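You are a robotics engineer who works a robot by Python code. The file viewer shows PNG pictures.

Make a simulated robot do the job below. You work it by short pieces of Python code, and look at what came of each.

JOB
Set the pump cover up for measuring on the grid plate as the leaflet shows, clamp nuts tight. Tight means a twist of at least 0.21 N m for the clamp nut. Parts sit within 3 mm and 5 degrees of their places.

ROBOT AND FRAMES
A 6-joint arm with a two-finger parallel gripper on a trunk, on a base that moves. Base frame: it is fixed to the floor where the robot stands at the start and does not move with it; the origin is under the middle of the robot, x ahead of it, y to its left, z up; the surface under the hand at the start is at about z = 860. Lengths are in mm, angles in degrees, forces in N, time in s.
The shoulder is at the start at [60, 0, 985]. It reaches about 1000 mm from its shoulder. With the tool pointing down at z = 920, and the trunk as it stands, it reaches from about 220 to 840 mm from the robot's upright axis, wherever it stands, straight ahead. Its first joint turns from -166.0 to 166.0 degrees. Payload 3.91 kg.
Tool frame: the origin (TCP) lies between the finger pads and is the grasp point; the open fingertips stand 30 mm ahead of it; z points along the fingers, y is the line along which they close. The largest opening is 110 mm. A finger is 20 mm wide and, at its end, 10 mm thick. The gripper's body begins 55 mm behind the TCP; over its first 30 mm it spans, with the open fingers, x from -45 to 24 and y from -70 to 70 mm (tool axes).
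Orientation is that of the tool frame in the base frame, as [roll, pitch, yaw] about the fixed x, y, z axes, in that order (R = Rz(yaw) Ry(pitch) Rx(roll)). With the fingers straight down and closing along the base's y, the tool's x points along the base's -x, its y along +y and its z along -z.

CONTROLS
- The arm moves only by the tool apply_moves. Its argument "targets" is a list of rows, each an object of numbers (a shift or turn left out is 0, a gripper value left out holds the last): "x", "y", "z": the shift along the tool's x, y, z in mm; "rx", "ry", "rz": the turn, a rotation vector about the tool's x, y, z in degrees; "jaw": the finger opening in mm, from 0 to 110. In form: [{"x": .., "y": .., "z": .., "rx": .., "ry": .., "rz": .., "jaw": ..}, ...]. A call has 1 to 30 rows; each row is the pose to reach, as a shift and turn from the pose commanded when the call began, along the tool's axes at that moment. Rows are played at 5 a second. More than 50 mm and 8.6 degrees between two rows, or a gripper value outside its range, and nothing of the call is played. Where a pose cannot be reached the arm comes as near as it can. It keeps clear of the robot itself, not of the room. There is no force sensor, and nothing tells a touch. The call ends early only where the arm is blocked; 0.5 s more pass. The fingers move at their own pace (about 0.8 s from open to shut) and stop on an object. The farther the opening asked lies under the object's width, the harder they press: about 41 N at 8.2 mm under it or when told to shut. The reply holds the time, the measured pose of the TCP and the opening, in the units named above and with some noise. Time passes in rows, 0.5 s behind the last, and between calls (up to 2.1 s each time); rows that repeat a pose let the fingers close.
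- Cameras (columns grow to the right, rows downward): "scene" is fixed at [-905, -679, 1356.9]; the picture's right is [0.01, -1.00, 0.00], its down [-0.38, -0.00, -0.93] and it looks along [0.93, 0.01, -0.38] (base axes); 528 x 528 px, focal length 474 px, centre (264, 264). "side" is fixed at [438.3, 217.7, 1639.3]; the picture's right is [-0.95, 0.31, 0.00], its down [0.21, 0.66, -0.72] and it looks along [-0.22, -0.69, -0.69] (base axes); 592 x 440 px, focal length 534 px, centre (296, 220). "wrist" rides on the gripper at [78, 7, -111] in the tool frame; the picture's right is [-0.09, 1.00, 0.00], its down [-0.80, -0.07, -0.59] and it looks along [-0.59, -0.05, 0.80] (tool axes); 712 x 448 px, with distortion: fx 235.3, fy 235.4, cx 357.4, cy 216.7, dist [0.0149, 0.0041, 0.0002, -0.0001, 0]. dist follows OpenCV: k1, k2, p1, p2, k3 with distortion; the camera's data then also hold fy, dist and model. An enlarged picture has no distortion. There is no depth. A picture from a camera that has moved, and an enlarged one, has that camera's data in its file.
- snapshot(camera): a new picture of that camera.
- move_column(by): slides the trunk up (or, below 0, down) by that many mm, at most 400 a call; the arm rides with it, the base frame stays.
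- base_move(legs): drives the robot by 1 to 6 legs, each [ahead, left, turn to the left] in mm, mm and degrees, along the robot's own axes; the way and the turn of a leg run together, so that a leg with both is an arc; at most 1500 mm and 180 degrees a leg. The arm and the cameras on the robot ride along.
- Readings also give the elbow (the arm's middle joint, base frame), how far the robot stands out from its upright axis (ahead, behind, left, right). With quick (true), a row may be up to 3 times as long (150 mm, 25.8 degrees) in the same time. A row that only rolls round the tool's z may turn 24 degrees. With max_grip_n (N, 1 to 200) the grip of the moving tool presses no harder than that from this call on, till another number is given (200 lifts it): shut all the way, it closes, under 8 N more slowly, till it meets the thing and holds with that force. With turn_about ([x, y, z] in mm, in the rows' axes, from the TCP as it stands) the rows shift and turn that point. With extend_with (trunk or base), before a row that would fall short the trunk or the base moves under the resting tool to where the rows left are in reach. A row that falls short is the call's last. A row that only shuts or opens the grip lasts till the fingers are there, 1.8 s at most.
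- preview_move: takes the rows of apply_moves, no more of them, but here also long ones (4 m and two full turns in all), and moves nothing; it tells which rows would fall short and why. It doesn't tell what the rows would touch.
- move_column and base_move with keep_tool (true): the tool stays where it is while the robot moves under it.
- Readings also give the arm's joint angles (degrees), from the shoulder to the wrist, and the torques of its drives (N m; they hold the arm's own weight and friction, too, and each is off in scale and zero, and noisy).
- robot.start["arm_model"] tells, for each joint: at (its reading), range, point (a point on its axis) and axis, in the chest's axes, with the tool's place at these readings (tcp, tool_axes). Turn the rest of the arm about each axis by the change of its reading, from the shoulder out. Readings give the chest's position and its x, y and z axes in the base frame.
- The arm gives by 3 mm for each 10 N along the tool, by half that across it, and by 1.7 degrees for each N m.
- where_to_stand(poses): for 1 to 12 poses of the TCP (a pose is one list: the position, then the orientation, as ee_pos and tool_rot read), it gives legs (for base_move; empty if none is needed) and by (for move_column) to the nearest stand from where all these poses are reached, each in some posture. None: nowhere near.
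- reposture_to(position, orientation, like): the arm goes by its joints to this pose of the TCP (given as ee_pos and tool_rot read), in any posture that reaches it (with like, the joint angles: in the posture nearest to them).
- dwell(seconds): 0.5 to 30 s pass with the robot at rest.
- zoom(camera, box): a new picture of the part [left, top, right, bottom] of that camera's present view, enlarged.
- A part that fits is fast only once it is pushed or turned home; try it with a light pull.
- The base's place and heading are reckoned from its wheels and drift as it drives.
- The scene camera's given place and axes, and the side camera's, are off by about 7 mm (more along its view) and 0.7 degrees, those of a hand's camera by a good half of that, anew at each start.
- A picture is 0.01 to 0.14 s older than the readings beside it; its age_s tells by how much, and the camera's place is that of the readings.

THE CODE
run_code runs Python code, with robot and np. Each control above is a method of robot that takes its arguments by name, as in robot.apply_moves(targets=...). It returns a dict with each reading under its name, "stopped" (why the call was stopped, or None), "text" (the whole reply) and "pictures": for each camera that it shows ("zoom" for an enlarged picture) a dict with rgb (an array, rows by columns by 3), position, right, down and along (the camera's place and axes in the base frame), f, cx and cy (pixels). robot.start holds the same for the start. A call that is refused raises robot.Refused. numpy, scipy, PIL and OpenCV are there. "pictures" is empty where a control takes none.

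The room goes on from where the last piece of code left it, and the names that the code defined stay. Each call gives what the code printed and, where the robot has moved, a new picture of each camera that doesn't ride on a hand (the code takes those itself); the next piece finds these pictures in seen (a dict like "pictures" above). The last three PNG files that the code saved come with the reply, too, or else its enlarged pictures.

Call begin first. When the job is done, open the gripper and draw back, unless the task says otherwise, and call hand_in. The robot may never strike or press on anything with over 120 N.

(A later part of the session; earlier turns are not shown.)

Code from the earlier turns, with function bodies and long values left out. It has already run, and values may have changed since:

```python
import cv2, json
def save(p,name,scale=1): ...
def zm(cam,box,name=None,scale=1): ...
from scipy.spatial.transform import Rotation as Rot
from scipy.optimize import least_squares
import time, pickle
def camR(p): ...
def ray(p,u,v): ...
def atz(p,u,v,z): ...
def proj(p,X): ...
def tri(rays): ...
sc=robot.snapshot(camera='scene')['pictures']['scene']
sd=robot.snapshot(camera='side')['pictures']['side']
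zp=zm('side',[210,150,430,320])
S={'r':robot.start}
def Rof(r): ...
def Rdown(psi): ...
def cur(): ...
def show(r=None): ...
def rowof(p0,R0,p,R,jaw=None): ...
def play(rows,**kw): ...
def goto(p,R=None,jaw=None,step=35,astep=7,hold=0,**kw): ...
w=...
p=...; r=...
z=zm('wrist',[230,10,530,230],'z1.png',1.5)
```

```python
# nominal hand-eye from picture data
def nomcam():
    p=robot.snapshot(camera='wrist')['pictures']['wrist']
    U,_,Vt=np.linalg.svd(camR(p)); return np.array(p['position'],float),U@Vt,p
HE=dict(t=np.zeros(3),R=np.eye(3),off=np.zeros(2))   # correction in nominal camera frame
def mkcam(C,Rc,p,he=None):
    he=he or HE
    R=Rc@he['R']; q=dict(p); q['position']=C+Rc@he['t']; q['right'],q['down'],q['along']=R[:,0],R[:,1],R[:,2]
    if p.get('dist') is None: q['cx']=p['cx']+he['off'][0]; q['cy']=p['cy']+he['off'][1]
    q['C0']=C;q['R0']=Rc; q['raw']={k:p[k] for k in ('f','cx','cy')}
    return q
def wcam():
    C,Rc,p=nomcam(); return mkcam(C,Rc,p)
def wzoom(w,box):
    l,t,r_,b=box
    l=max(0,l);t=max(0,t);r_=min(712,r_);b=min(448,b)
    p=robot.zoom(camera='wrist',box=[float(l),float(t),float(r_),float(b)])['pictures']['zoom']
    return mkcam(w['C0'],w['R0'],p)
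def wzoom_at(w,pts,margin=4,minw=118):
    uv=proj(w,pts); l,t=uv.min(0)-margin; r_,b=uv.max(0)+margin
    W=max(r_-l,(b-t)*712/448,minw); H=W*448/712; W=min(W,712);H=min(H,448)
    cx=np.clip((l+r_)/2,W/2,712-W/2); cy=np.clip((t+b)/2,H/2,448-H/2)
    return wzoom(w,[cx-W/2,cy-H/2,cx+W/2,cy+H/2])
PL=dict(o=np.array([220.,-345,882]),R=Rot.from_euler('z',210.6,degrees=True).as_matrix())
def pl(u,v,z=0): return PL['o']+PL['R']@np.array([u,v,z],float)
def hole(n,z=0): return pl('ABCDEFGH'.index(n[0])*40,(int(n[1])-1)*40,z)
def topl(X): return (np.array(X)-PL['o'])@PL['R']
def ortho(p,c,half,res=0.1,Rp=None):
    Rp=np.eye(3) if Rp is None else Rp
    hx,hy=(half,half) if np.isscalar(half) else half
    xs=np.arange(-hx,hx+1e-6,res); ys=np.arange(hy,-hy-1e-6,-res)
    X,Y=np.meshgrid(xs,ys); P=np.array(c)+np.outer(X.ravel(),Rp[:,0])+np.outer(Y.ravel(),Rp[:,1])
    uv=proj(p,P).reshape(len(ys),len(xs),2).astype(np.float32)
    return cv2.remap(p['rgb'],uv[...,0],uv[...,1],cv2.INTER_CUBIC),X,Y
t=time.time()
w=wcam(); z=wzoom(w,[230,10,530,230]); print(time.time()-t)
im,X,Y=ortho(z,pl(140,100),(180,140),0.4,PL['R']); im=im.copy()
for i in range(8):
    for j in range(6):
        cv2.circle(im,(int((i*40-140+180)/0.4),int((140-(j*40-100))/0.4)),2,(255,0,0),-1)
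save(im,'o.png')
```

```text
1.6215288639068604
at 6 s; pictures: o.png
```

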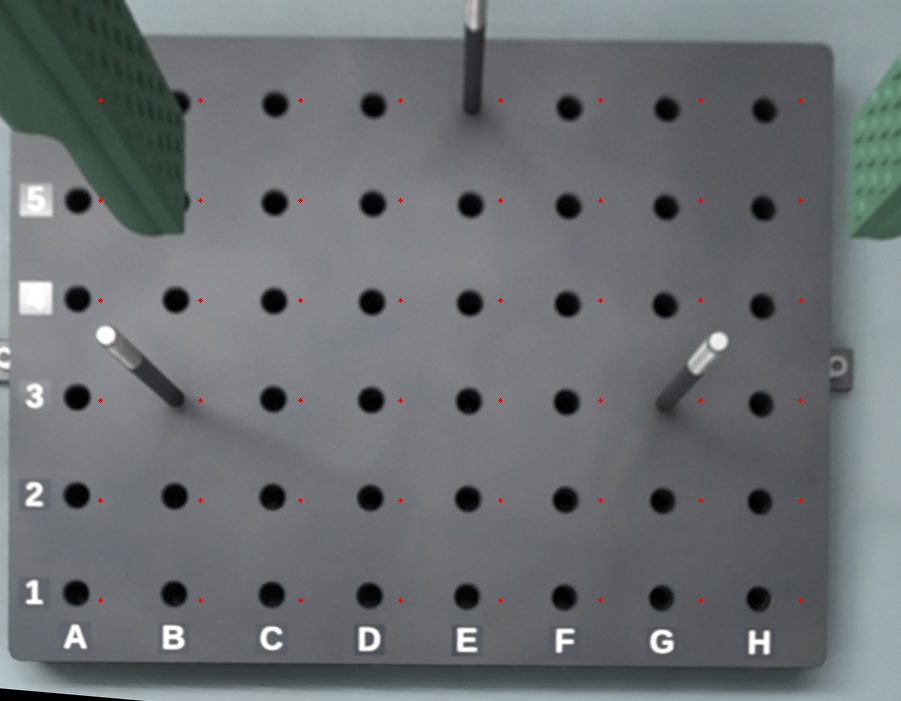

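```python
from scipy import ndimage as ndi
PL['o']=np.array([230.,-343,874]); PL['R']=Rot.from_euler('z',210.1,degrees=True).as_matrix()
def darkblob(p,c,Rp,rad=5.0,search=8,res=0.15,minc=0.45):
    """centre of a dark round hole near c (plane through c); returns 3D point, radius, rms"""
    uv=proj(p,np.array([c+Rp@np.array([a,b,0])*(rad+2.5) for a in(-1,1) for b in(-1,1)]))
    H,W=p['rgb'].shape[:2]
    if (np.array(c)-p['position'])@p['along']<20 or uv.min()<0 or uv[:,0].max()>W-1 or uv[:,1].max()>H-1: return None
    im,X,Y=ortho(p,c,search+rad+2,res,Rp); g=im.astype(float).mean(2)
    valid=im.astype(int).sum(2)>0
    g=ndi.gaussian_filter(g,1.5)
    rr=np.hypot(X,Y); bg=np.median(g[(rr>rad+1)&valid]); lo=np.percentile(g[rr<search],3)
    if lo>minc*bg: return None
    th=(bg+lo)/2
    lab,n=ndi.label(g<th); best=None
    for k in range(1,n+1):
        m=ndi.binary_fill_holes(lab==k); a=m.sum()*res*res
        if not (0.5<a/(np.pi*rad*rad)<1.5): continue
        cs,_=cv2.findContours(m.astype(np.uint8),cv2.RETR_EXTERNAL,cv2.CHAIN_APPROX_NONE); q=cs[0][:,0]
        x=X[q[:,1],q[:,0]];y=Y[q[:,1],q[:,0]]; cx,cy=X[m].mean(),Y[m].mean(); d=np.hypot(x-cx,y-cy)
        if np.hypot(cx,cy)<search and d.std()<0.3: best=(np.array(c)+Rp@np.array([cx,cy,0]),np.sqrt(a/np.pi),d.std())
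    return best
STUDS=['B3','G3','E6']
ALLH=[a+b for a in 'ABCDEFGH' for b in '123456' if a+b not in STUDS]
def holeobs(w,names=None,tiles=None,search=8):
    names=names or ALLH
    obs=[]
    tiles=tiles or [[0,0,380,239],[332,0,712,239]]
    done=set()
    for tb in tiles:
        z=wzoom(w,tb)
        for n in names:
            if n in done: continue
            b=darkblob(z,hole(n),PL['R'],search=search)
            if b is None: continue
            u,v=proj(z,b[0])[0]; done.add(n)
            obs.append(dict(n=n,u=u,v=v,raw=z['raw'],r=b[1],rms=b[2],X=b[0]))
    return dict(C=w['C0'],R=w['R0'],obs=obs,r=S['r'])
views=[]
def calview(P,R,tiles=None):
    goto(P,R,hold=2); w=wcam(); v=holeobs(w,tiles=tiles); views.append(v)
    e=np.array([topl(o['X'])-topl(hole(o['n'])) for o in v['obs']])
    print(len(e),e.mean(0) if len(e) else None,np.mean([o['r'] for o in v['obs']]),S['r']['ee_pos'],S['r']['tool_rot'],S['r']['joint angles'][-1])
    return w
calview([120,-470,1120],120.5,tiles=[[230,10,530,230]])
w=calview(pl(140,100,170),120.5)
save(w,'w.png',1.5)
```

```text
42 [-2.67  1.57  0.  ] 5.074788661775246 [119.3, -470.2, 1119.9] [180.0, 0.3, 120.6] -15.5
36 [-2.97 -0.02  0.  ] 5.098877743274802 [161.6, -499.5, 1043.5] [180.0, -0.1, 120.3] -11.5
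at 8 s; pictures: scene, side, w.png
```

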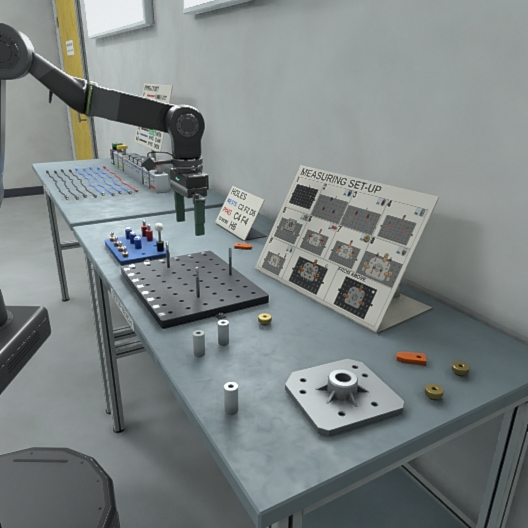

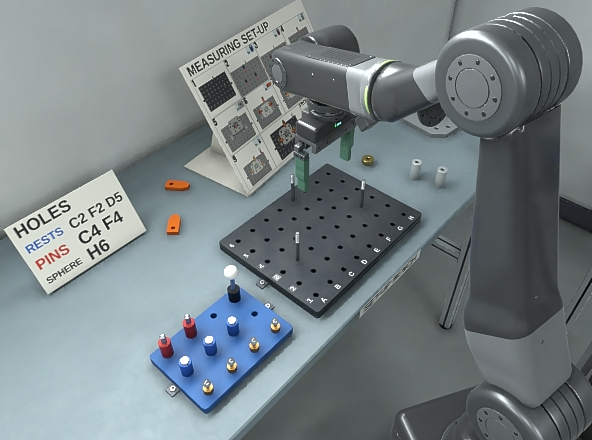

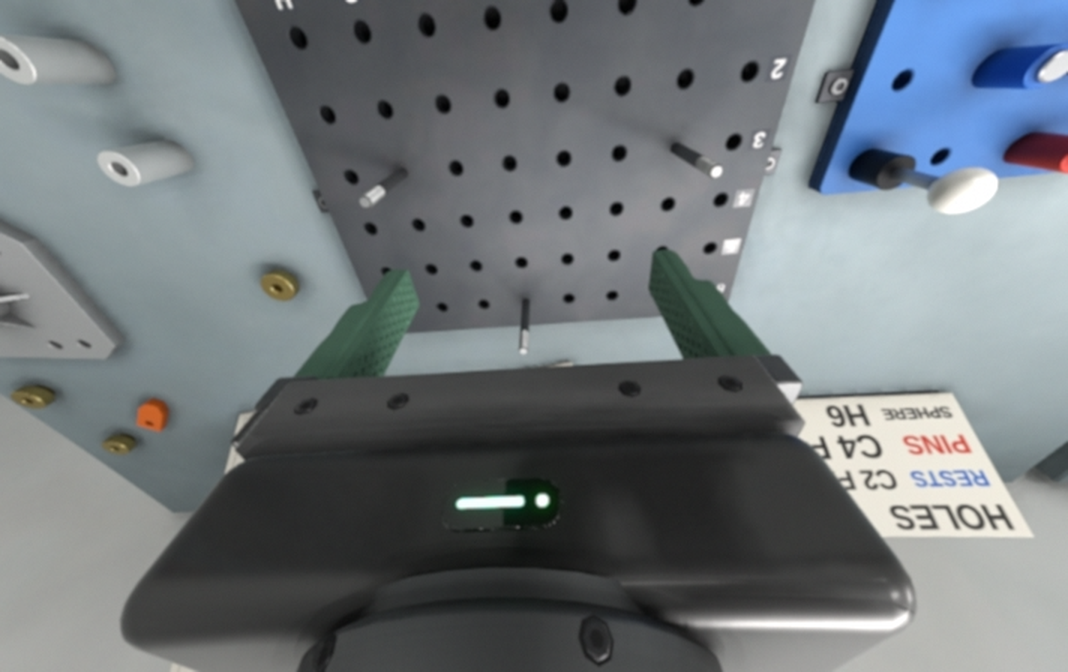

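```python
def Rt(psi,ax=0,ay=0): return Rdown(psi)@Rot.from_rotvec([ax,ay,0],degrees=True).as_matrix()
calview(pl(140,60,150),Rt(120.5))
calview(pl(140,80,160),Rt(75))
calview(pl(140,80,150),Rt(30))
calview(pl(140,80,160),Rt(-20))
calview(pl(100,60,170),Rt(60,15,0))
calview(pl(170,60,170),Rt(120,-18,0))
calview(pl(140,80,170),Rt(120,0,22))
calview(pl(140,80,160),Rt(165))
calview(pl(140,80,150),Rt(210))
calview(pl(140,70,160),Rt(255))
calview(pl(140,70,170),Rt(180,15,12))
w=calview(pl(140,90,150),Rt(120,0,-12))
pickle.dump(views,open('views.pkl','wb'))
```

```text
36 [-1.19  0.41  0.  ] 5.090840123013984 [137.2, -465.6, 1024.0] [180.0, 0.0, 120.3] -12.9
35 [-0.95 -1.62  0.  ] 5.0238211739597505 [148.1, -483.3, 1035.0] [180.0, 0.0, 75.3] 32.9
30 [-3.55 -6.14  0.  ] 4.969014836002002 [150.5, -480.9, 1022.4] [-179.9, -0.1, 29.8] 78.5
numpy/_core/fromnumeric.py:3860: RuntimeWarning: Mean of empty slice.
  return _methods._mean(a, axis=axis, dtype=dtype,
numpy/_core/_methods.py:144: RuntimeWarning: invalid value encountered in scalar divide
  ret = ret.dtype.type(ret / rcount)
0 None nan [147.8, -483.0, 1034.4] [179.9, -0.1, -19.7] 127.9
32 [-0.06 -4.92  0.  ] 5.005730954220018 [174.9, -445.8, 1044.3] [-164.9, -0.2, 59.9] 58.0
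39 [-3.95  0.27  0.  ] 5.091439173281604 [112.5, -479.2, 1044.8] [162.2, 0.2, 120.0] -25.7
26 [-1.74 -2.46  0.  ] 5.0319892482255035 [148.1, -482.1, 1043.8] [-180.0, -21.9, 119.8] -10.1
37 [-6.52  1.48  0.  ] 5.139390415599047 [150.9, -481.3, 1033.5] [-179.8, 0.0, 165.3] -57.1
0 None nan [148.5, -484.7, 1023.6] [179.6, 0.2, -150.0] -102.1
0 None nan [142.5, -474.1, 1035.1] [180.0, -0.1, -105.2] -147.0
31 [-6.12  2.15  0.  ] 5.078401042560665 [144.9, -472.1, 1043.0] [-164.5, -11.5, 178.3] -55.9
33 [-3.53  1.11  0.  ] 5.121688635629535 [154.2, -490.8, 1023.6] [-179.8, 11.6, 119.8] -13.5
at 33 s; pictures: scene, side, 091_zoom.png, 094_zoom.png, 095_zoom.png
```

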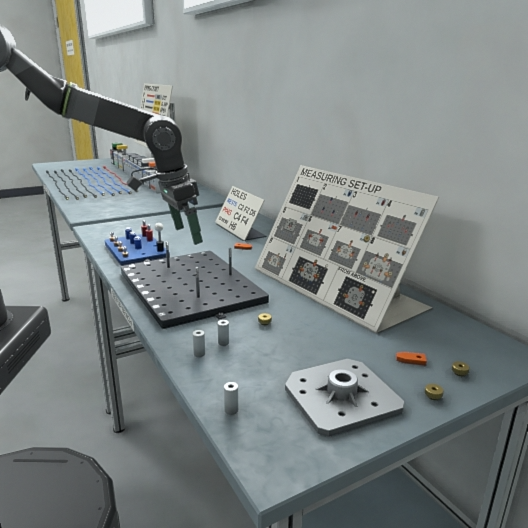

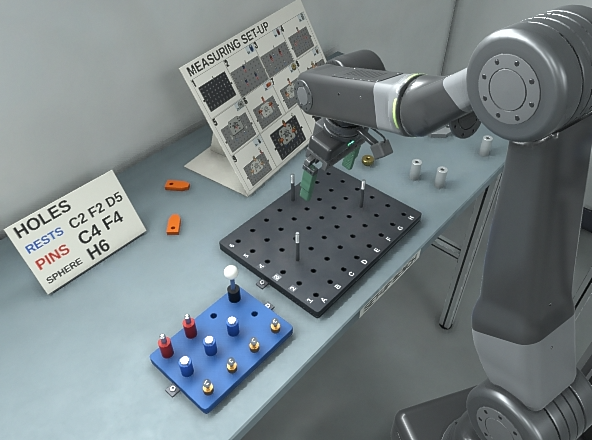

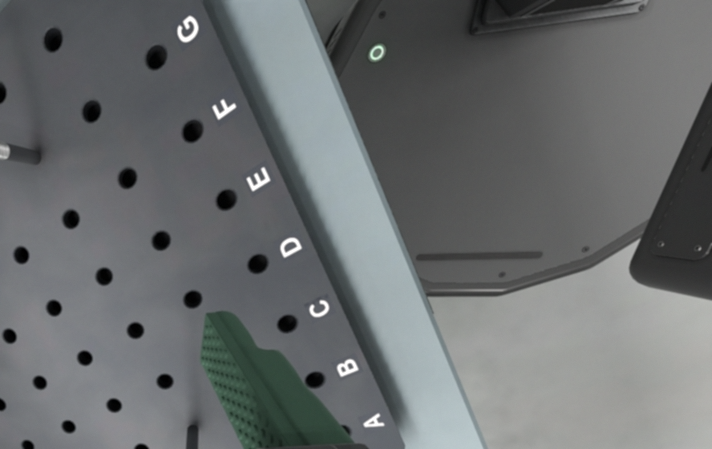

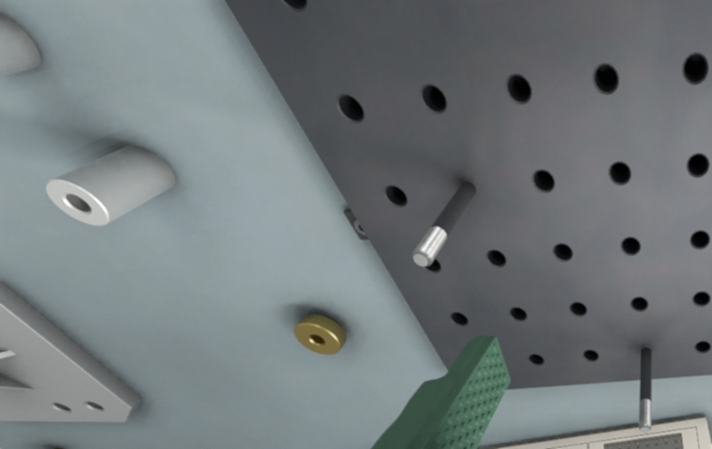

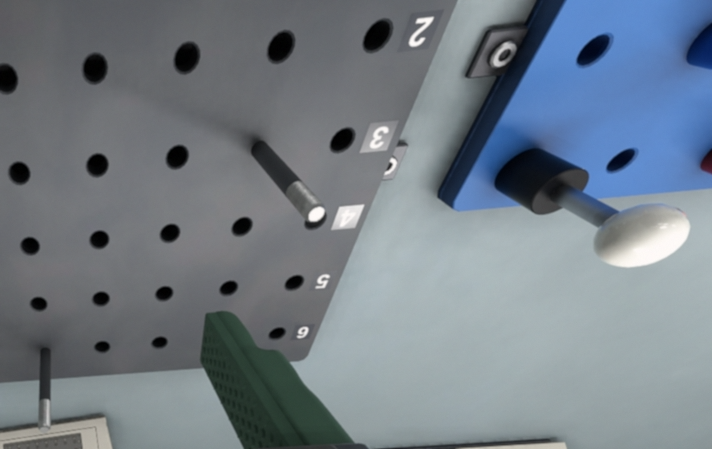

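```python
def hloc(n,pitch=40): return np.array(['ABCDEFGH'.index(n[0])*pitch,(int(n[1])-1)*pitch,0.])
def vres(v,he,o,Rp,pitch=40):
    C=v['C']+v['R']@he['t']; R=v['R']@he['R']; out=[]
    for ob in v['obs']:
        X=o+Rp@hloc(ob['n'],pitch); c=R.T@(X-C); raw=ob['raw']
        x=(ob['u']-raw['cx']-he['off'][0])/raw['f']; y=(ob['v']-raw['cy']-he['off'][1])/raw['f']
        out+= [(c[0]/c[2]-x)*c[2],(c[1]/c[2]-y)*c[2]]
    return np.array(out)
def fitall(vs,fitpitch=False,off=(0,0)):
    def unpack(x):
        return dict(t=x[0:3],R=Rot.from_rotvec(x[3:6],degrees=True).as_matrix(),off=np.array(off,float)),x[6:9],Rot.from_euler('xyz',x[9:12],degrees=True).as_matrix(),(x[12] if fitpitch else 40)
    def f(x):
        he,o,Rp,pi=unpack(x); return np.concatenate([vres(v,he,o,Rp,pi) for v in vs if v['obs']]+[[x[12]*1e-6]])
    s=least_squares(f,np.r_[np.zeros(6),PL['o'],0,0,210,40],loss='soft_l1',f_scale=0.3)
    print(s.x,'rms',np.sqrt(np.mean(s.fun**2))); return unpack(s.x)
for off in[(0,0),(-.5,-.5)]:
    fitall(views,True,off); he,o,Rp,pi=fitall(views,False,off)
he,o,Rp,pi=fitall(views)
def perview(v,he,o,Rp):
    def f(x): return vres(v,he,o+x[:3],Rot.from_rotvec(x[3:],degrees=True).as_matrix()@Rp)
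    s=least_squares(f,np.zeros(6)); c=Rp@np.array([140,100,0]); 
    return s.x[:3]+Rot.from_rotvec(s.x[3:],degrees=True).apply(c)-c,s.x[3:],np.sqrt(np.mean(s.fun**2))
for v in views:
    if v['obs']:
        e=vres(v,he,o,Rp).reshape(-1,2); print(v['r']['tool_rot'],e.mean(0),e.std(0),*perview(v,he,o,Rp))
```

```text
[   2.21    2.59   -4.17    0.58    0.32   -0.55  231.85 -337.07  879.41   -0.09    0.2   210.68   39.89] rms 0.5605394632045009
[   2.31    2.6    -4.69    0.57    0.3    -0.57  232.05 -336.66  879.04   -0.1     0.19  210.69   -0.  ] rms 0.5582314121367783
[   2.09    2.49   -4.02    0.63    0.28   -0.54  231.83 -337.14  879.45   -0.08    0.2   210.67   39.87] rms 0.5603713575227931
[   2.2     2.51   -4.62    0.62    0.26   -0.56  232.06 -336.67  879.03   -0.08    0.18  210.68    0.  ] rms 0.557998740525924
[   2.31    2.6    -4.69    0.57    0.3    -0.57  232.05 -336.66  879.04   -0.1     0.19  210.69   -0.  ] rms 0.5582314121367783
[180.0, 0.3, 120.6] [ 0.03 -0.1 ] [0.1  0.07] [-0.06 -0.05  0.34] [ 0.1  -0.03  0.04] 0.04387232079018729
[180.0, -0.1, 120.3] [0.21 0.36] [0.17 0.15] [-0.4   0.29  0.31] [-0.09 -0.13  0.02] 0.043217701583065725
[180.0, 0.0, 120.3] [ 1.46 -0.27] [0.28 0.26] [-1.07 -1.11 -0.73] [0.07 0.01 0.05] 0.0467073881542225
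[180.0, 0.0, 75.3] [-0.54 -1.13] [0.35 0.3 ] [ 0.11 -1.39 -0.49] [-0.13 -0.14 -0.04] 0.037923848645856365
[-179.9, -0.1, 29.8] [0.15 0.8 ] [0.09 0.14] [ 0.41  0.45 -0.68] [-0.21 -0.2   0.03] 0.03754585617520312
[-164.9, -0.2, 59.9] [-0.1   0.13] [0.18 0.3 ] [ 0.03  0.1  -0.01] [-0.07 -0.21 -0.15] 0.03682459678630145
[162.2, 0.2, 120.0] [-0.01 -0.35] [0.19 0.11] [ 0.27 -0.38 -0.36] [-0.06 -0.04  0.01] 0.04878802493254091
[-180.0, -21.9, 119.8] [0.44 0.97] [0.24 0.17] [-0.92  0.61 -1.02] [ 0.05 -0.12 -0.07] 0.03972505770243198
[-179.8, 0.0, 165.3] [-0.22 -0.25] [0.07 0.08] [0.31 0.16 0.13] [ 0.03  0.12 -0.04] 0.03858061680321261
[-164.5, -11.5, 178.3] [-0.28  0.19] [0.16 0.18] [-0.05  0.08 -0.86] [ 0.05  0.17 -0.01] 0.045215899420078094
[-179.8, 11.6, 119.8] [-0.21  0.23] [0.2  0.17] [-0.01  0.41  0.38] [0.06 0.07 0.07] 0.042012606495651215
at 33 s; pictures: none, as the robot has not moved
```

```python
HE.update(he); PL['o']=o; PL['R']=Rot.from_euler('z',210.69,degrees=True).as_matrix()
# nominal camera in tool frame (averaged)
Ts=[];Rs=[]
for v in views:
    P=np.array(v['r']['ee_pos']);R=Rof(v['r']); Ts.append(R.T@(v['C']-P)); Rs.append(R.T@v['R'])
T0=np.mean(Ts,0); R0c=Rot.from_matrix(Rs).mean().as_matrix(); print(T0,np.std(Ts,0),R0c)
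TC=T0+R0c@HE['t']; RC=R0c@HE['R']; print('cam in tool',TC)
def toolof(w):
    R=camR(w)@RC.T; return np.array(w['position'])-R@TC,R
def locate(w,names=None,tiles=None,search=6,verbose=False,extra=None):
    """refine camera pose with the plate's holes; returns corrected cam"""
    v=holeobs(w,names,tiles,search)
    if len(v['obs'])<4: print('few holes',len(v['obs'])); return None
    I=dict(t=np.zeros(3),R=np.eye(3),off=np.zeros(2))
    def he_(x): return dict(t=HE['t']+x[:3],R=HE['R']@Rot.from_rotvec(x[3:],degrees=True).as_matrix(),off=HE['off'])
    for it in range(3):
        def f(x): return np.r_[vres(v,he_(x),PL['o'],PL['R']),x[3:]*0.1,x[:3]*0.005]
        s=least_squares(f,np.zeros(6),loss='soft_l1',f_scale=0.1)
        e=np.linalg.norm(s.fun[:-6].reshape(-1,2),axis=1); keep=e<max(0.2,2.5*np.median(e))
        if keep.all() or keep.sum()<4: break
        v['obs']=[ob for ob,k in zip(v['obs'],keep) if k]
    h=he_(s.x); C=w['C0']+w['R0']@h['t']; R=w['R0']@h['R']
    R0=R@HE['R'].T; C0=C-R0@HE['t']
    q=mkcam(C0,R0,w); q['nh']=len(v['obs']); q['rms']=float(np.sqrt(np.mean(e**2)))
    if verbose: print('holes',q['nh'],'rms',q['rms'])
    return q
def plrot(R):  # yaw psi in plate frame and tilt (deg) of tool z
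    Rl=PL['R'].T@R; return np.array([np.degrees(np.arctan2(Rl[1,0],Rl[0,0])),np.degrees(Rl[0,2]),np.degrees(Rl[1,2])])
def Rpl(psi): return PL['R']@Rdown(psi)
goto(pl(140,60,130),Rpl(-90),hold=2)
cmd=np.zeros(3); base=None
for d in [(0,0,0),(0,1,0),(0,1,0),(0,1,0),(0,-.5,0),(0,-.5,0),(0,-.5,0),(0,-1.5,0),(1,0,0),(1,0,0),(-.5,0,0),(-.5,0,0),(-1,0,0),(0,0,1),(0,0,2),(0,0,-3)]:
    play([dict(x=d[0],y=d[1],z=d[2])]*2); cmd+=d
    w=wcam(); q=locate(w,tiles=[[170,0,550,239]]); Pm,Rm=toolof(w); Pt,Rtt=toolof(q)
    if base is None: base=(Pm,Pt,Rtt)
    print(cmd,'meas',base[2].T@(Pm-base[0]),'true',base[2].T@(Pt-base[1]),plrot(Rm),plrot(Rtt),q['nh'],round(q['rms'],3))
```

```text
[  77.83    6.58 -111.23] [0.99 1.15 0.79] [[-0.09 -0.8  -0.59]
 [ 1.   -0.07 -0.05]
 [ 0.   -0.59  0.8 ]]
cam in tool [  78.32    8.95 -116.55]
[0. 0. 0.] meas [0. 0. 0.] true [0. 0. 0.] [-89.61  -0.21   0.06] [-89.65   0.12   0.08] 31 0.055
[0. 1. 0.] meas [-0.23  1.87  1.36] true [0.35 0.99 0.62] [-89.6   -0.19   0.02] [-89.66   0.12   0.07] 31 0.053
[0. 2. 0.] meas [0.59 1.42 0.28] true [0.11 1.89 0.3 ] [-89.66  -0.17   0.  ] [-89.66   0.13   0.08] 31 0.053
[0. 3. 0.] meas [ 0.31  3.62 -0.07] true [ 0.27  3.16 -0.22] [-89.74  -0.17   0.03] [-89.66   0.14   0.08] 31 0.058
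[0.  2.5 0. ] meas [0.13 1.78 0.06] true [-0.    2.03  0.23] [-89.66  -0.1    0.08] [-89.64   0.13   0.09] 31 0.054
[0. 2. 0.] meas [ 0.3   1.87 -0.04] true [0.22 1.95 0.21] [-89.67  -0.09   0.08] [-89.65   0.13   0.09] 31 0.053
[0.  1.5 0. ] meas [ 0.25  1.95 -0.04] true [0.21 1.95 0.21] [-89.67  -0.09   0.08] [-89.65   0.13   0.09] 31 0.055
[0. 0. 0.] meas [-0.82  0.26  0.73] true [-0.22 -0.34  0.12] [-89.67  -0.22  -0.03] [-89.65   0.12   0.08] 31 0.058
[1. 0. 0.] meas [0.5  0.07 0.71] true [ 0.9  -0.09  0.52] [-89.61  -0.17   0.12] [-89.66   0.13   0.1 ] 31 0.055
[2. 0. 0.] meas [ 1.43 -0.24  0.65] true [1.95 0.31 0.04] [-89.61  -0.17   0.1 ] [-89.65   0.13   0.1 ] 31 0.055
[1.5 0.  0. ] meas [ 1.27 -0.34  0.66] true [1.81 0.28 0.06] [-89.61  -0.17   0.09] [-89.65   0.13   0.09] 31 0.058
[1. 0. 0.] meas [ 1.37 -0.02  0.77] true [ 1.39 -0.07  0.34] [-89.65  -0.2    0.01] [-89.65   0.13   0.1 ] 31 0.052
[0. 0. 0.] meas [-0.02  0.58  1.61] true [0.43 0.35 0.14] [-89.62  -0.17   0.05] [-89.65   0.15   0.09] 31 0.056
[0. 0. 1.] meas [-0.82  0.35  1.21] true [-0.15 -0.32  0.92] [-89.64  -0.19   0.06] [-89.65   0.13   0.07] 31 0.053
[0. 0. 3.] meas [ 0.57 -0.35  4.9 ] true [ 0.27 -0.29  3.03] [-89.6   -0.07  -0.02] [-89.65   0.14   0.11] 31 0.058
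[0. 0. 0.] meas [-0.18  0.19  0.07] true [ 0.35 -0.28  0.22] [-89.65  -0.3    0.02] [-89.66   0.14   0.08] 31 0.056
at 43 s; pictures: scene, side, 139_zoom.png, 142_zoom.png, 145_zoom.png
```

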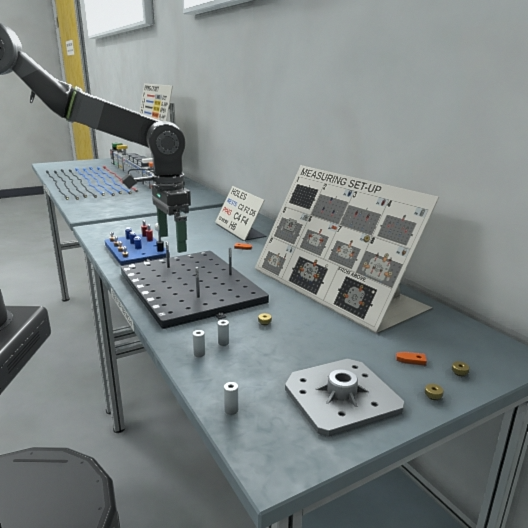

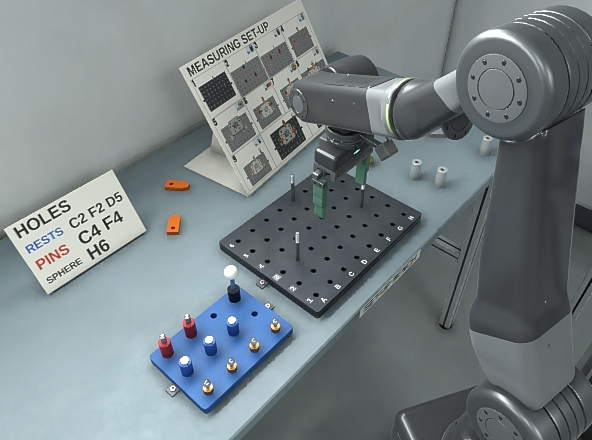

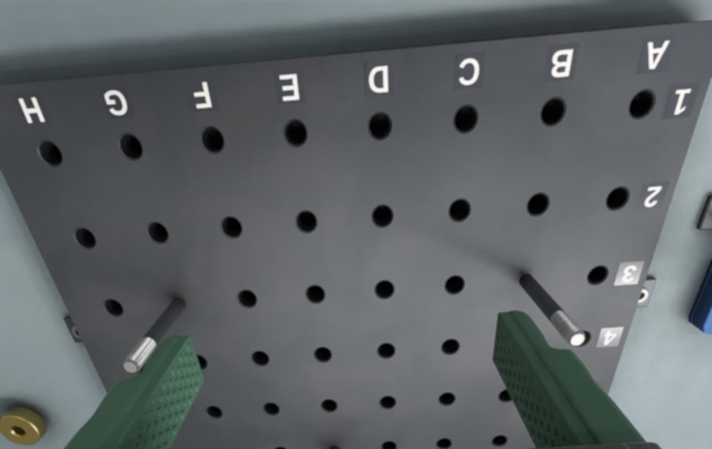

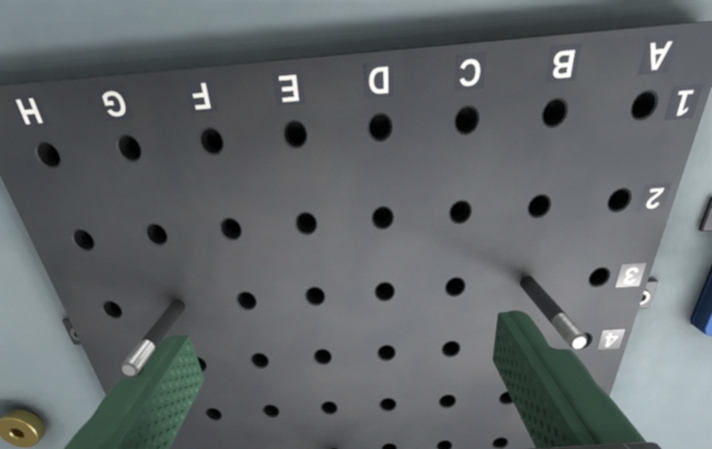

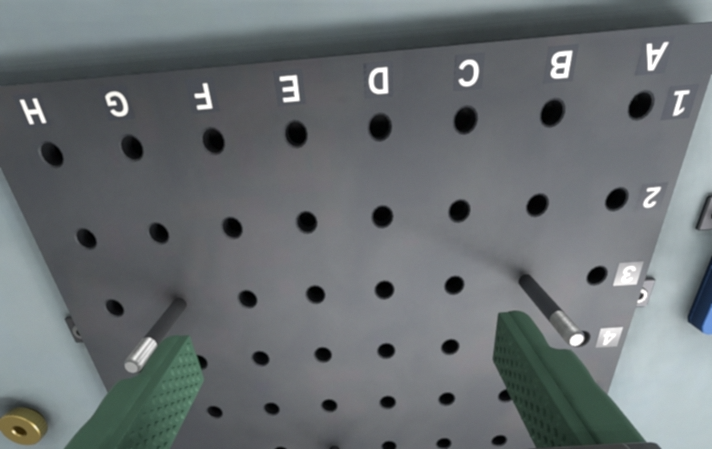

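```python
B2W=dict(o=PL['o'].copy(),R=PL['R'].copy())
def b2w(P,R=None):
    Pw=(np.array(P,float)-B2W['o'])@B2W['R']
    return Pw if R is None else (Pw,B2W['R'].T@R)
def w2b(P,R=None):
    Pb=B2W['o']+B2W['R']@np.array(P,float)
    return Pb if R is None else (Pb,B2W['R']@R)
CMD=dict(P=topl(Pt),R=PL['R'].T@Rtt)
PL['o']=np.zeros(3); PL['R']=np.eye(3)   # from here on, world = plate frame
CAL=dict(T=TC.copy(),R=RC.copy())
HE.update(t=np.zeros(3),R=np.eye(3),off=np.zeros(2))
def wcam():
    p=robot.snapshot(camera='wrist')['pictures']['wrist']
    return mkcam(CMD['P']+CMD['R']@CAL['T'],CMD['R']@CAL['R'],p)
def toolof(w):
    R=camR(w)@CAL['R'].T; return np.array(w['position'])-R@CAL['T'],R
def meas(): return b2w(*cur())
def path(poses,**kw):
    """poses: list of (P,R,jaw) in plate frame"""
    P0,R0=CMD['P'],CMD['R']
    rows=[rowof(P0,R0,np.array(p,float),R,j) for p,R,j in poses]
    r=play(rows,**kw)
    if r['stopped']:
        S['bad']=True; CMD['P'],CMD['R']=meas(); raise RuntimeError('stopped: '+str(r['stopped']))
    CMD['P'],CMD['R']=np.array(poses[-1][0],float),poses[-1][1]
    Pm,Rm=meas()
    if np.linalg.norm(Pm-CMD['P'])>6: print('  reading off by',Pm-CMD['P'])
    return r
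def seg(P0,R0,p,R,jaw,step,astep):
    rv=Rot.from_matrix(R0.T@R).as_rotvec()
    n=int(max(1,np.ceil(np.linalg.norm(p-P0)/step-1e-6),np.ceil(np.degrees(np.linalg.norm(rv))/astep-1e-6)))
    return [(P0+(p-P0)*k/n,R0@Rot.from_rotvec(rv*k/n).as_matrix(),jaw) for k in range(1,n+1)]
def goto(p=None,R=None,jaw=None,step=35,astep=7,hold=1,**kw):
    P0,R0=CMD['P'],CMD['R']; p=P0 if p is None else np.array(p,float)
    if R is None: R=R0
    elif np.isscalar(R): R=Rdown(R)
    ps=seg(P0,R0,p,R,jaw,step,astep); ps+=[ps[-1]]*hold
    for i in range(0,len(ps),30): r=path(ps[i:i+30],**kw)
    return r
def rel(d,**kw): return goto(CMD['P']+np.array(d,float),**kw)
cal2=[]
def calview(P,R):
    goto(P,R,hold=2); w=wcam(); q=locate(w,search=8)
    if q is None: return
    cal2.append(dict(P=CMD['P'].copy(),R=CMD['R'].copy(),C=q['position'],Rc=camR(q),m=cur()))
    Pt,Rr=toolof(q); print(q['nh'],round(q['rms'],3),Pt-CMD['P'],Rot.from_matrix(Rr@CMD['R'].T).as_rotvec(degrees=True))
for P,R in [([140,60,150],Rt(-90)),([140,80,150],Rt(-135)),([140,80,150],Rt(-180)),([140,80,150],Rt(-225)),([100,60,170],Rt(-150,15,0)),([170,60,170],Rt(-90,-18,0)),([140,80,170],Rt(-90,0,22)),([140,80,150],Rt(-45)),([140,80,150],Rt(0)),([140,70,150],Rt(45)),([140,70,170],Rt(-30,15,12)),([140,90,150],Rt(-90,0,-12)),([60,100,130],Rt(-90)),([220,100,130],Rt(-90)),([140,60,220],Rt(-90)),([140,60,130],Rt(-90))]:
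    calview(P,R)
save(wcam(),'w.png')
```

```text
36 0.069 [-0.04  0.55  0.3 ] [ 0.13 -0.09 -0.19]
35 0.065 [-0.32  0.88  0.22] [-0.13 -0.03 -0.08]
32 0.051 [-0.29  1.67  0.09] [-0.08  0.19 -0.24]
33 0.046 [0.69 2.74 0.54] [-0.57  0.32 -0.11]
32 0.053 [-1.29  0.85  0.31] [-0.1  -0.25  0.24]
39 0.071 [ 1.07 -0.28 -0.48] [0.1  0.34 0.1 ]
26 0.054 [-0.29  1.05  0.67] [ 0.24 -0.12 -0.04]
35 0.063 [ 1.64 -0.09  0.33] [ 0.08  0.18 -0.04]
33 0.04 [ 2.17  0.85 -0.15] [-0.11  0.29  0.21]
34 0.06 [1.51 1.72 0.23] [-0.17  0.34  0.19]
31 0.062 [0.38 0.31 0.09] [ 0.37  0.07 -0.14]
33 0.061 [-0.42 -0.41 -0.89] [ 0.01  0.02 -0.43]
38 0.062 [-1.23 -0.53  0.57] [-0.11 -0.09 -0.22]
35 0.077 [-0.02 -0.24  0.01] [-0.08  0.14 -0.17]
42 0.069 [ 0.13 -0.06  0.68] [-0.02 -0.02 -0.21]
31 0.055 [-0.45 -0.21  0.29] [-0.1  -0.01 -0.2 ]
at 73 s; pictures: scene, side, w.png
```

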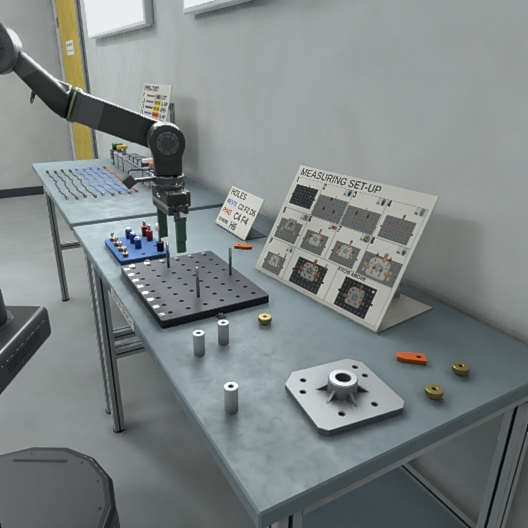

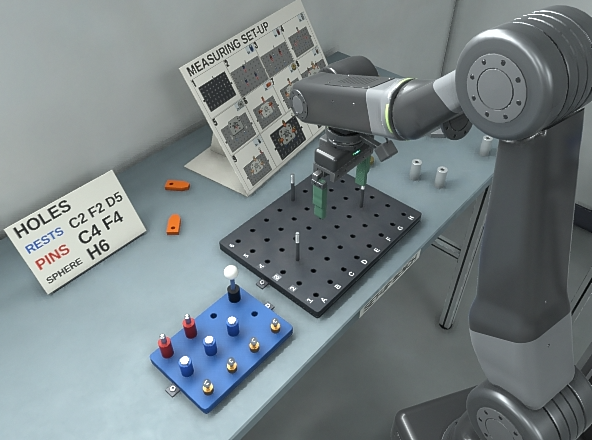

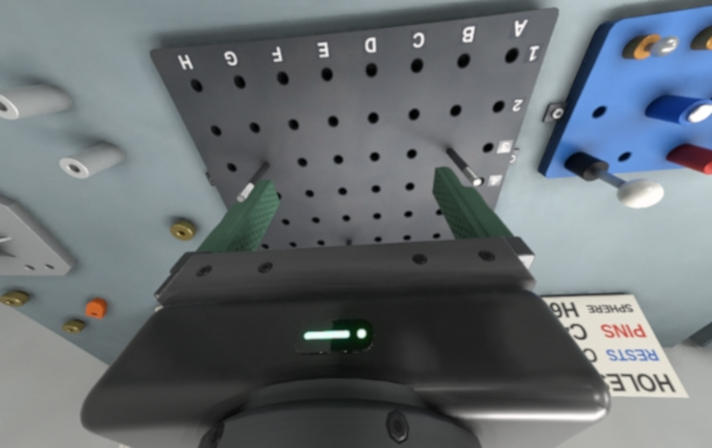

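```python
def f(x):
    T=CAL['T']+x[:3]; Rc=CAL['R']@Rot.from_rotvec(x[3:6],degrees=True).as_matrix()
    Ry=Rot.from_rotvec(x[9:12],degrees=True).as_matrix(); c0=np.array([140,60,130.]); out=[]
    for c in cal2:
        Rtool=c['Rc']@Rc.T; Pt=c['C']-Rtool@T
        Pc=Ry@(c['P']-c0)+c0+x[6:9]; Rcm=Ry@c['R']
        out+=list(Pt-Pc)+list(Rot.from_matrix(Rtool@Rcm.T).as_rotvec(degrees=True)*3)
    return np.array(out)
s=least_squares(f,np.zeros(12)); print(s.x); print(s.fun.reshape(-1,6)); x=s.x
CAL['T']=CAL['T']+x[:3]; CAL['R']=CAL['R']@Rot.from_rotvec(x[3:6],degrees=True).as_matrix()
Ry=Rot.from_rotvec(x[9:12],degrees=True).as_matrix(); CMD['P']=CMD['P']+x[6:9]; CMD['R']=Ry@CMD['R']; print(CAL)
goto([140,60,130],-90,jaw=0,hold=6); show()
w=wcam()
def tl(x,y,z): return CMD['P']+CMD['R']@np.array([x,y,z],float)
z=wzoom_at(w,np.array([tl(15,-15,30),tl(15,15,30),tl(-10,0,0),tl(10,0,0)]))
im=z['rgb'].copy()
for P in [tl(10,0,30),tl(10,10,30),tl(10,-10,30),tl(10,0,20),tl(10,0,10),tl(10,0,0)]:
    u,v=proj(z,P)[0]; cv2.circle(im,(int(round(u)),int(round(v))),2,(255,0,0),-1)
save(im,'z1.png',1.5)
zm('side',[280,160,380,235],'z2.png',1.5)
zm('scene',[130,180,220,270],'z3.png',1.5)
```

```text
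[ 1.51  1.38 -2.24 -0.15 -0.31  0.17  0.53  1.16 -2.24 -0.11  0.18  0.23]
[[-0.03  0.62  0.09  0.31 -0.33 -0.28]
 [ 0.48  0.15  0.04  0.    0.01  0.04]
 [ 0.46 -0.13 -0.09  0.6   0.44 -0.45]
 [ 0.64  0.2   0.37 -0.7   0.37 -0.04]
 [-0.23 -0.64  0.21  0.14 -0.47  0.86]
 [ 0.19 -0.37 -0.66  0.55  0.98  0.67]
 [-0.28  0.07  0.2   0.64 -0.09 -0.11]
 [ 0.64  0.02  0.15 -0.06  0.05  0.16]
 [ 0.38  0.22 -0.33 -0.49 -0.1   0.92]
 [-0.37  0.02  0.03 -0.21 -0.18  0.86]
 [-0.26  0.53 -0.08  0.56 -0.56 -0.41]
 [-0.29  0.14 -0.73 -0.06 -0.21 -0.93]
 [-1.01 -0.12  0.17 -0.42 -0.32 -0.37]
 [ 0.19 -0.46  0.12 -0.31  0.38 -0.21]
 [-0.1  -0.14  0.46 -0.13 -0.11 -0.34]
 [-0.39 -0.11  0.06 -0.4  -0.09 -0.3 ]]
{'T': array([  79.83,   10.32, -118.78]), 'R': array([[-0.08, -0.81, -0.59],
       [ 1.  , -0.06, -0.05],
       [ 0.  , -0.59,  0.81]])}
t 74.0 pos [140.6, -459.6, 1010.1] rot [179.9, 0.1, 120.5] open 0.1 q [72.0, 25.8, 0.0, 85.5, 0.1, 68.5, -12.5] tq [1.16, -15.0, -0.51, -12.42, -0.94, -0.04, 0.05] stop None
at 74 s; pictures: scene, side, z1.png, z2.png, z3.png
```

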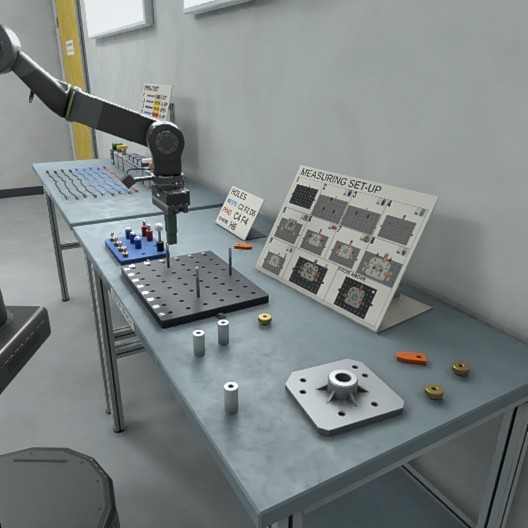

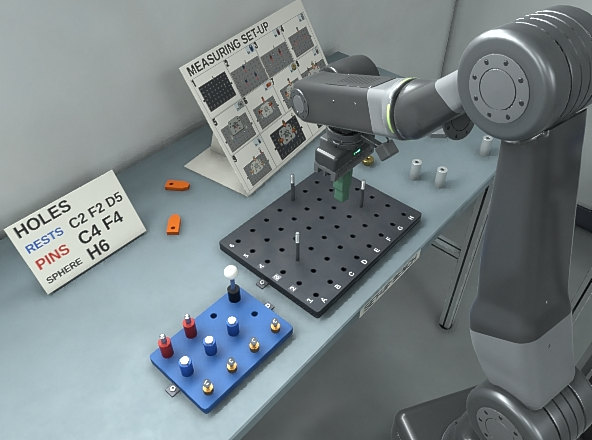

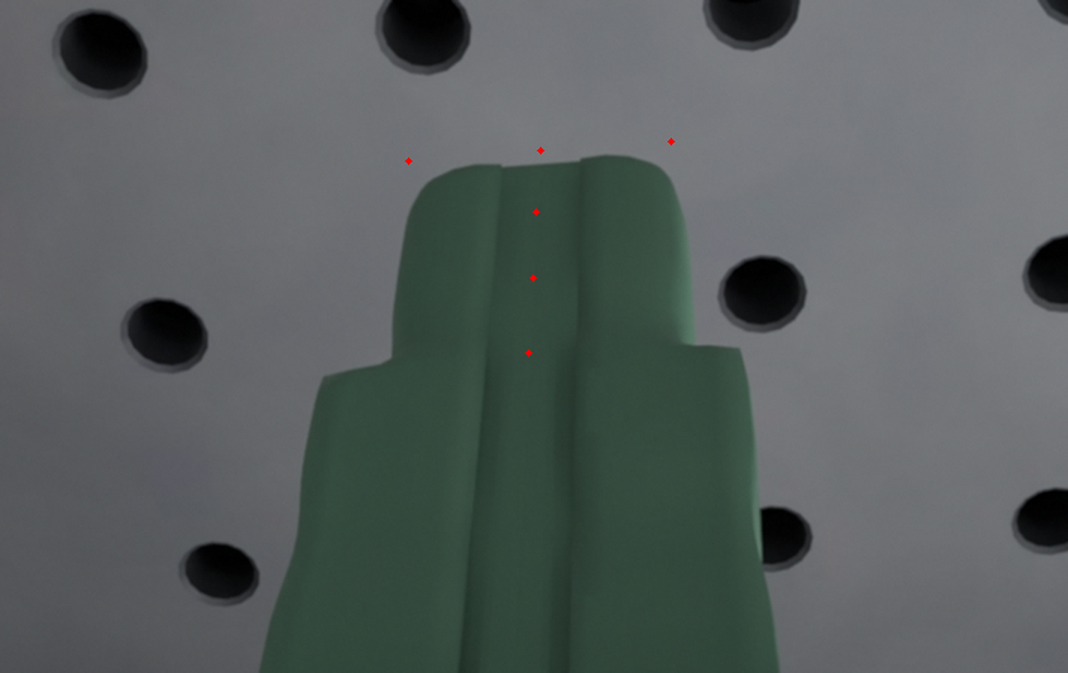

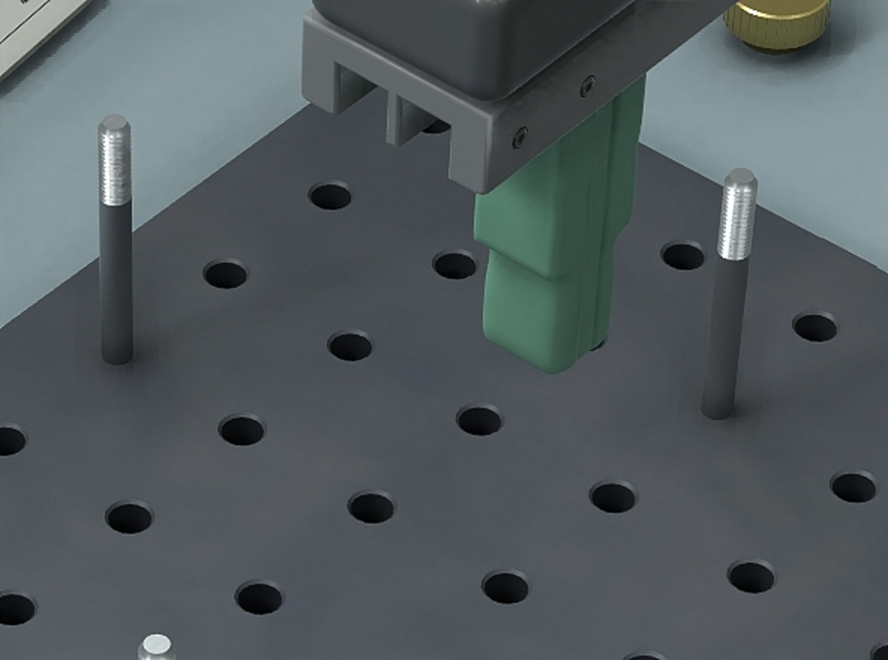

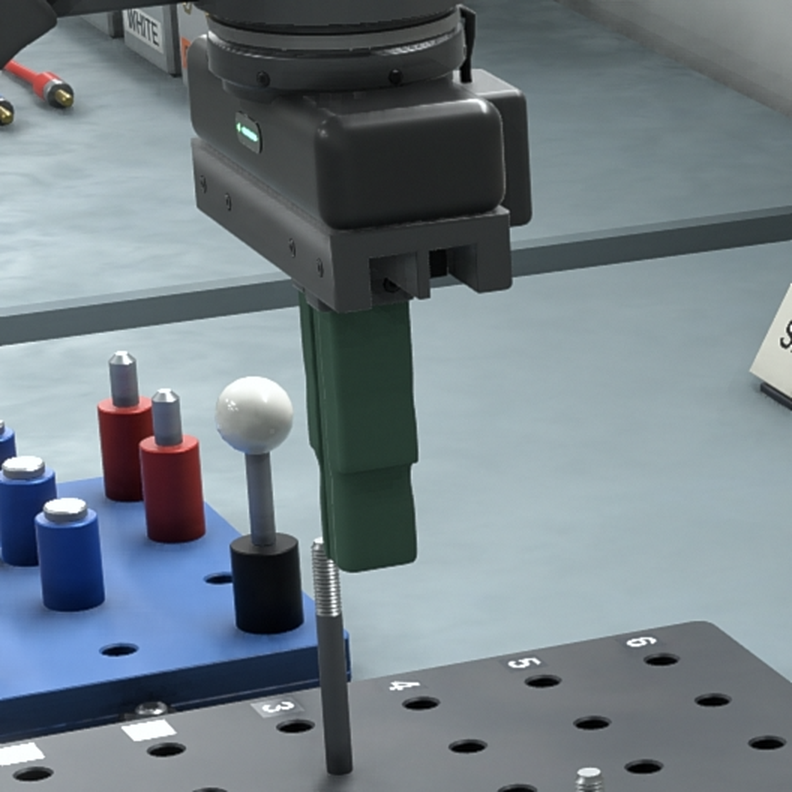

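```python
FIX={}
def fzoom(cam,box):
    p=robot.zoom(camera=cam,box=[float(b) for b in box])['pictures']['zoom']; q=dict(p)
    R=FIX[cam]['R']; q['position']=FIX[cam]['C']; q['right'],q['down'],q['along']=R[:,0],R[:,1],R[:,2]
    q['cx']=p['cx']-0.5; q['cy']=p['cy']-0.5
    return q
def fcam(cam):
    p=sc if cam=='scene' else sd; q=dict(p)
    R=FIX[cam]['R']; q['position']=FIX[cam]['C']; q['right'],q['down'],q['along']=R[:,0],R[:,1],R[:,2]; return q
def fzoom_at(cam,P,wmm=None):
    p=fcam(cam); H,W=p['rgb'].shape[:2]; u,v=proj(p,P)[0]; d=(np.array(P)-p['position'])@p['along']
    w_=W/6 if wmm is None else max(W/6,wmm*p['f']/d); h_=w_*H/W
    u=np.clip(u,w_/2,W-w_/2); v=np.clip(v,h_/2,H-h_/2)
    return fzoom(cam,[u-w_/2,v-h_/2,u+w_/2,v+h_/2])
for cam,p in(('side',sd),('scene',sc)):
    U,_,Vt=np.linalg.svd(camR(p)); C,R=b2w(p['position'],U@Vt); FIX[cam]=dict(C=C,R=R,C0=C.copy())
goto([140,20,230],-90,jaw=40)
z=fzoom_at('side',[140,100,0],420); im,X,Y=ortho(z,[140,100,0],(180,140),0.5); im=im.copy()
z2=fzoom_at('scene',[140,100,0],420); im2,X,Y=ortho(z2,[140,100,0],(180,140),0.5); im2=im2.copy()
for I in(im,im2):
  for i in range(8):
    for j in range(6): cv2.circle(I,(int((i*40-140+180)/0.5),int((140-(j*40-100))/0.5)),2,(255,0,0),-1)
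save(np.hstack([im,im2]),'o.png')
```

```text
at 75 s; pictures: scene, side, o.png
```

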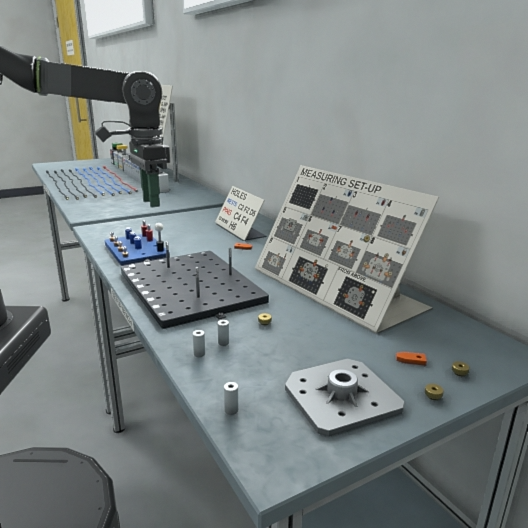

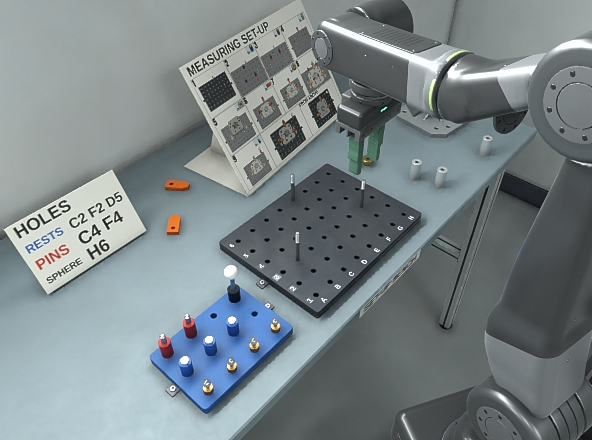

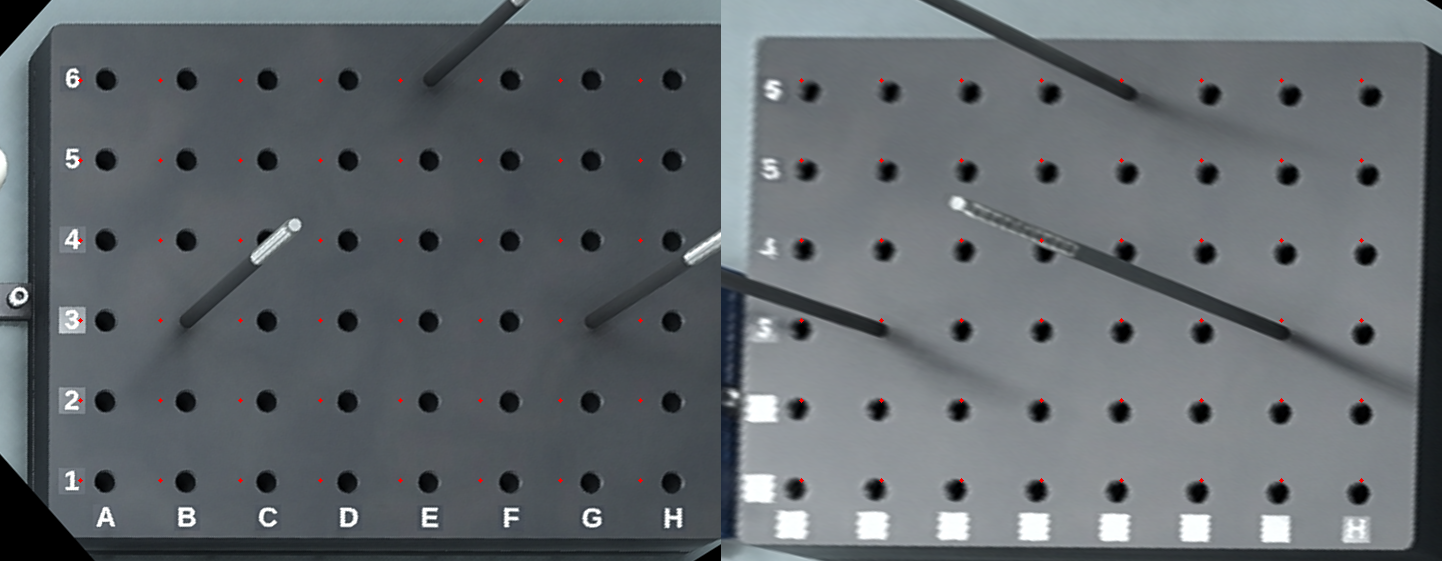

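```python
def calfix(cam,shift):
    pts=[];obs=[]
    for c in([60,50,0],[220,50,0],[60,150,0],[220,150,0]):
        z=fzoom_at(cam,c,230)
        for n in ALLH:
            if abs(hole(n)[0]-c[0])>80 or abs(hole(n)[1]-c[1])>55: continue
            b=darkblob(z,hole(n)+shift,np.eye(3),search=8,minc=0.6)
            if b is None: continue
            u,v=proj(z,b[0])[0]; pts.append(hole(n)); obs.append([(u-z['cx'])/z['f'],(v-z['cy'])/z['f']])
    pts=np.array(pts);obs=np.array(obs);F=FIX[cam]
    def f(x):
        R=F['R']@Rot.from_rotvec(x[3:],degrees=True).as_matrix(); c=(pts-F['C']-x[:3])@R
        return np.r_[((c[:,:2]/c[:,2:]-obs)*c[:,2:]).ravel(),(F['C']+x[:3]-F['C0'])*0.01]
    s=least_squares(f,np.zeros(6),loss='soft_l1',f_scale=0.2); print(cam,len(pts),s.x,np.sqrt(np.mean(s.fun**2)))
    F['C']=F['C']+s.x[:3]; F['R']=F['R']@Rot.from_rotvec(s.x[3:],degrees=True).as_matrix()
calfix('side',np.array([14,0,0.])); calfix('scene',np.array([1,-5,0.]))
print(FIX)
sdc=fcam('side');scc=fcam('scene')
for n,a,b in [('studB3 top',(166.5,243),(297.5,233)),('studG3 top',(196.5,267),(363,180.5)),('studE6',(230.5,247),(293,174.5)),('nut',(265,316),(368,158)),('sphere',(159,227),(230,272)),('boss',(343,377),(434,105))]:
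    print(n,tri([ray(scc,*a),ray(sdc,*b)]))
goto([-130,70,160],-90)
w=wcam(); q=locate(w,verbose=True)
z=wzoom(q,[200,0,520,201]); save(z,'z1.png',1.5); save(w,'w.png',1.5)
print(toolof(q)[0],CMD['P'])
```

```text
side 44 [-2.93 -1.16 -3.15 -0.14 -0.43  0.04] 0.023801828090794896
scene 12 [-0.51  9.5  -4.74  0.3  -0.21 -0.71] 0.03025523543969495
{'side': {'C': array([-463.23, -372.61,  757.11]), 'R': array([[ 0.67, -0.52,  0.53],
       [-0.75, -0.46,  0.48],
       [-0.01, -0.72, -0.69]]), 'C0': array([-460.31, -371.45,  760.26])}, 'scene': {'C': array([1152.01, -276.45,  473.12]), 'R': array([[ 0.5 ,  0.33, -0.8 ],
       [ 0.87, -0.18,  0.46],
       [ 0.01, -0.93, -0.37]]), 'C0': array([1152.52, -285.95,  477.86])}}
studB3 top (array([42.01, 79.78, 69.85]), [1.7690496150971222, 1.7690496150971113])
studG3 top (array([237.46,  80.08,  72.99]), [0.09786840029229919, 0.09786840029231683])
studE6 (array([160.14, 200.02,  73.28]), [2.0859045695603786, 2.085904569560421])
nut (array([387.52, 169.73,  -1.82]), [0.008249903668056223, 0.008249903668013947])
sphere (array([-100.88,  106.1 ,   68.  ]), [0.6518566577475183, 0.6518566577474796])
boss (array([658.04, 160.8 ,  16.79]), [1.00586759274467, 1.0058675927446887])
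holes 34 rms 0.05555094386189456
[-130.64   70.18  159.61] [-130.   70.  160.]
at 78 s; pictures: scene, side, z1.png, w.png
```

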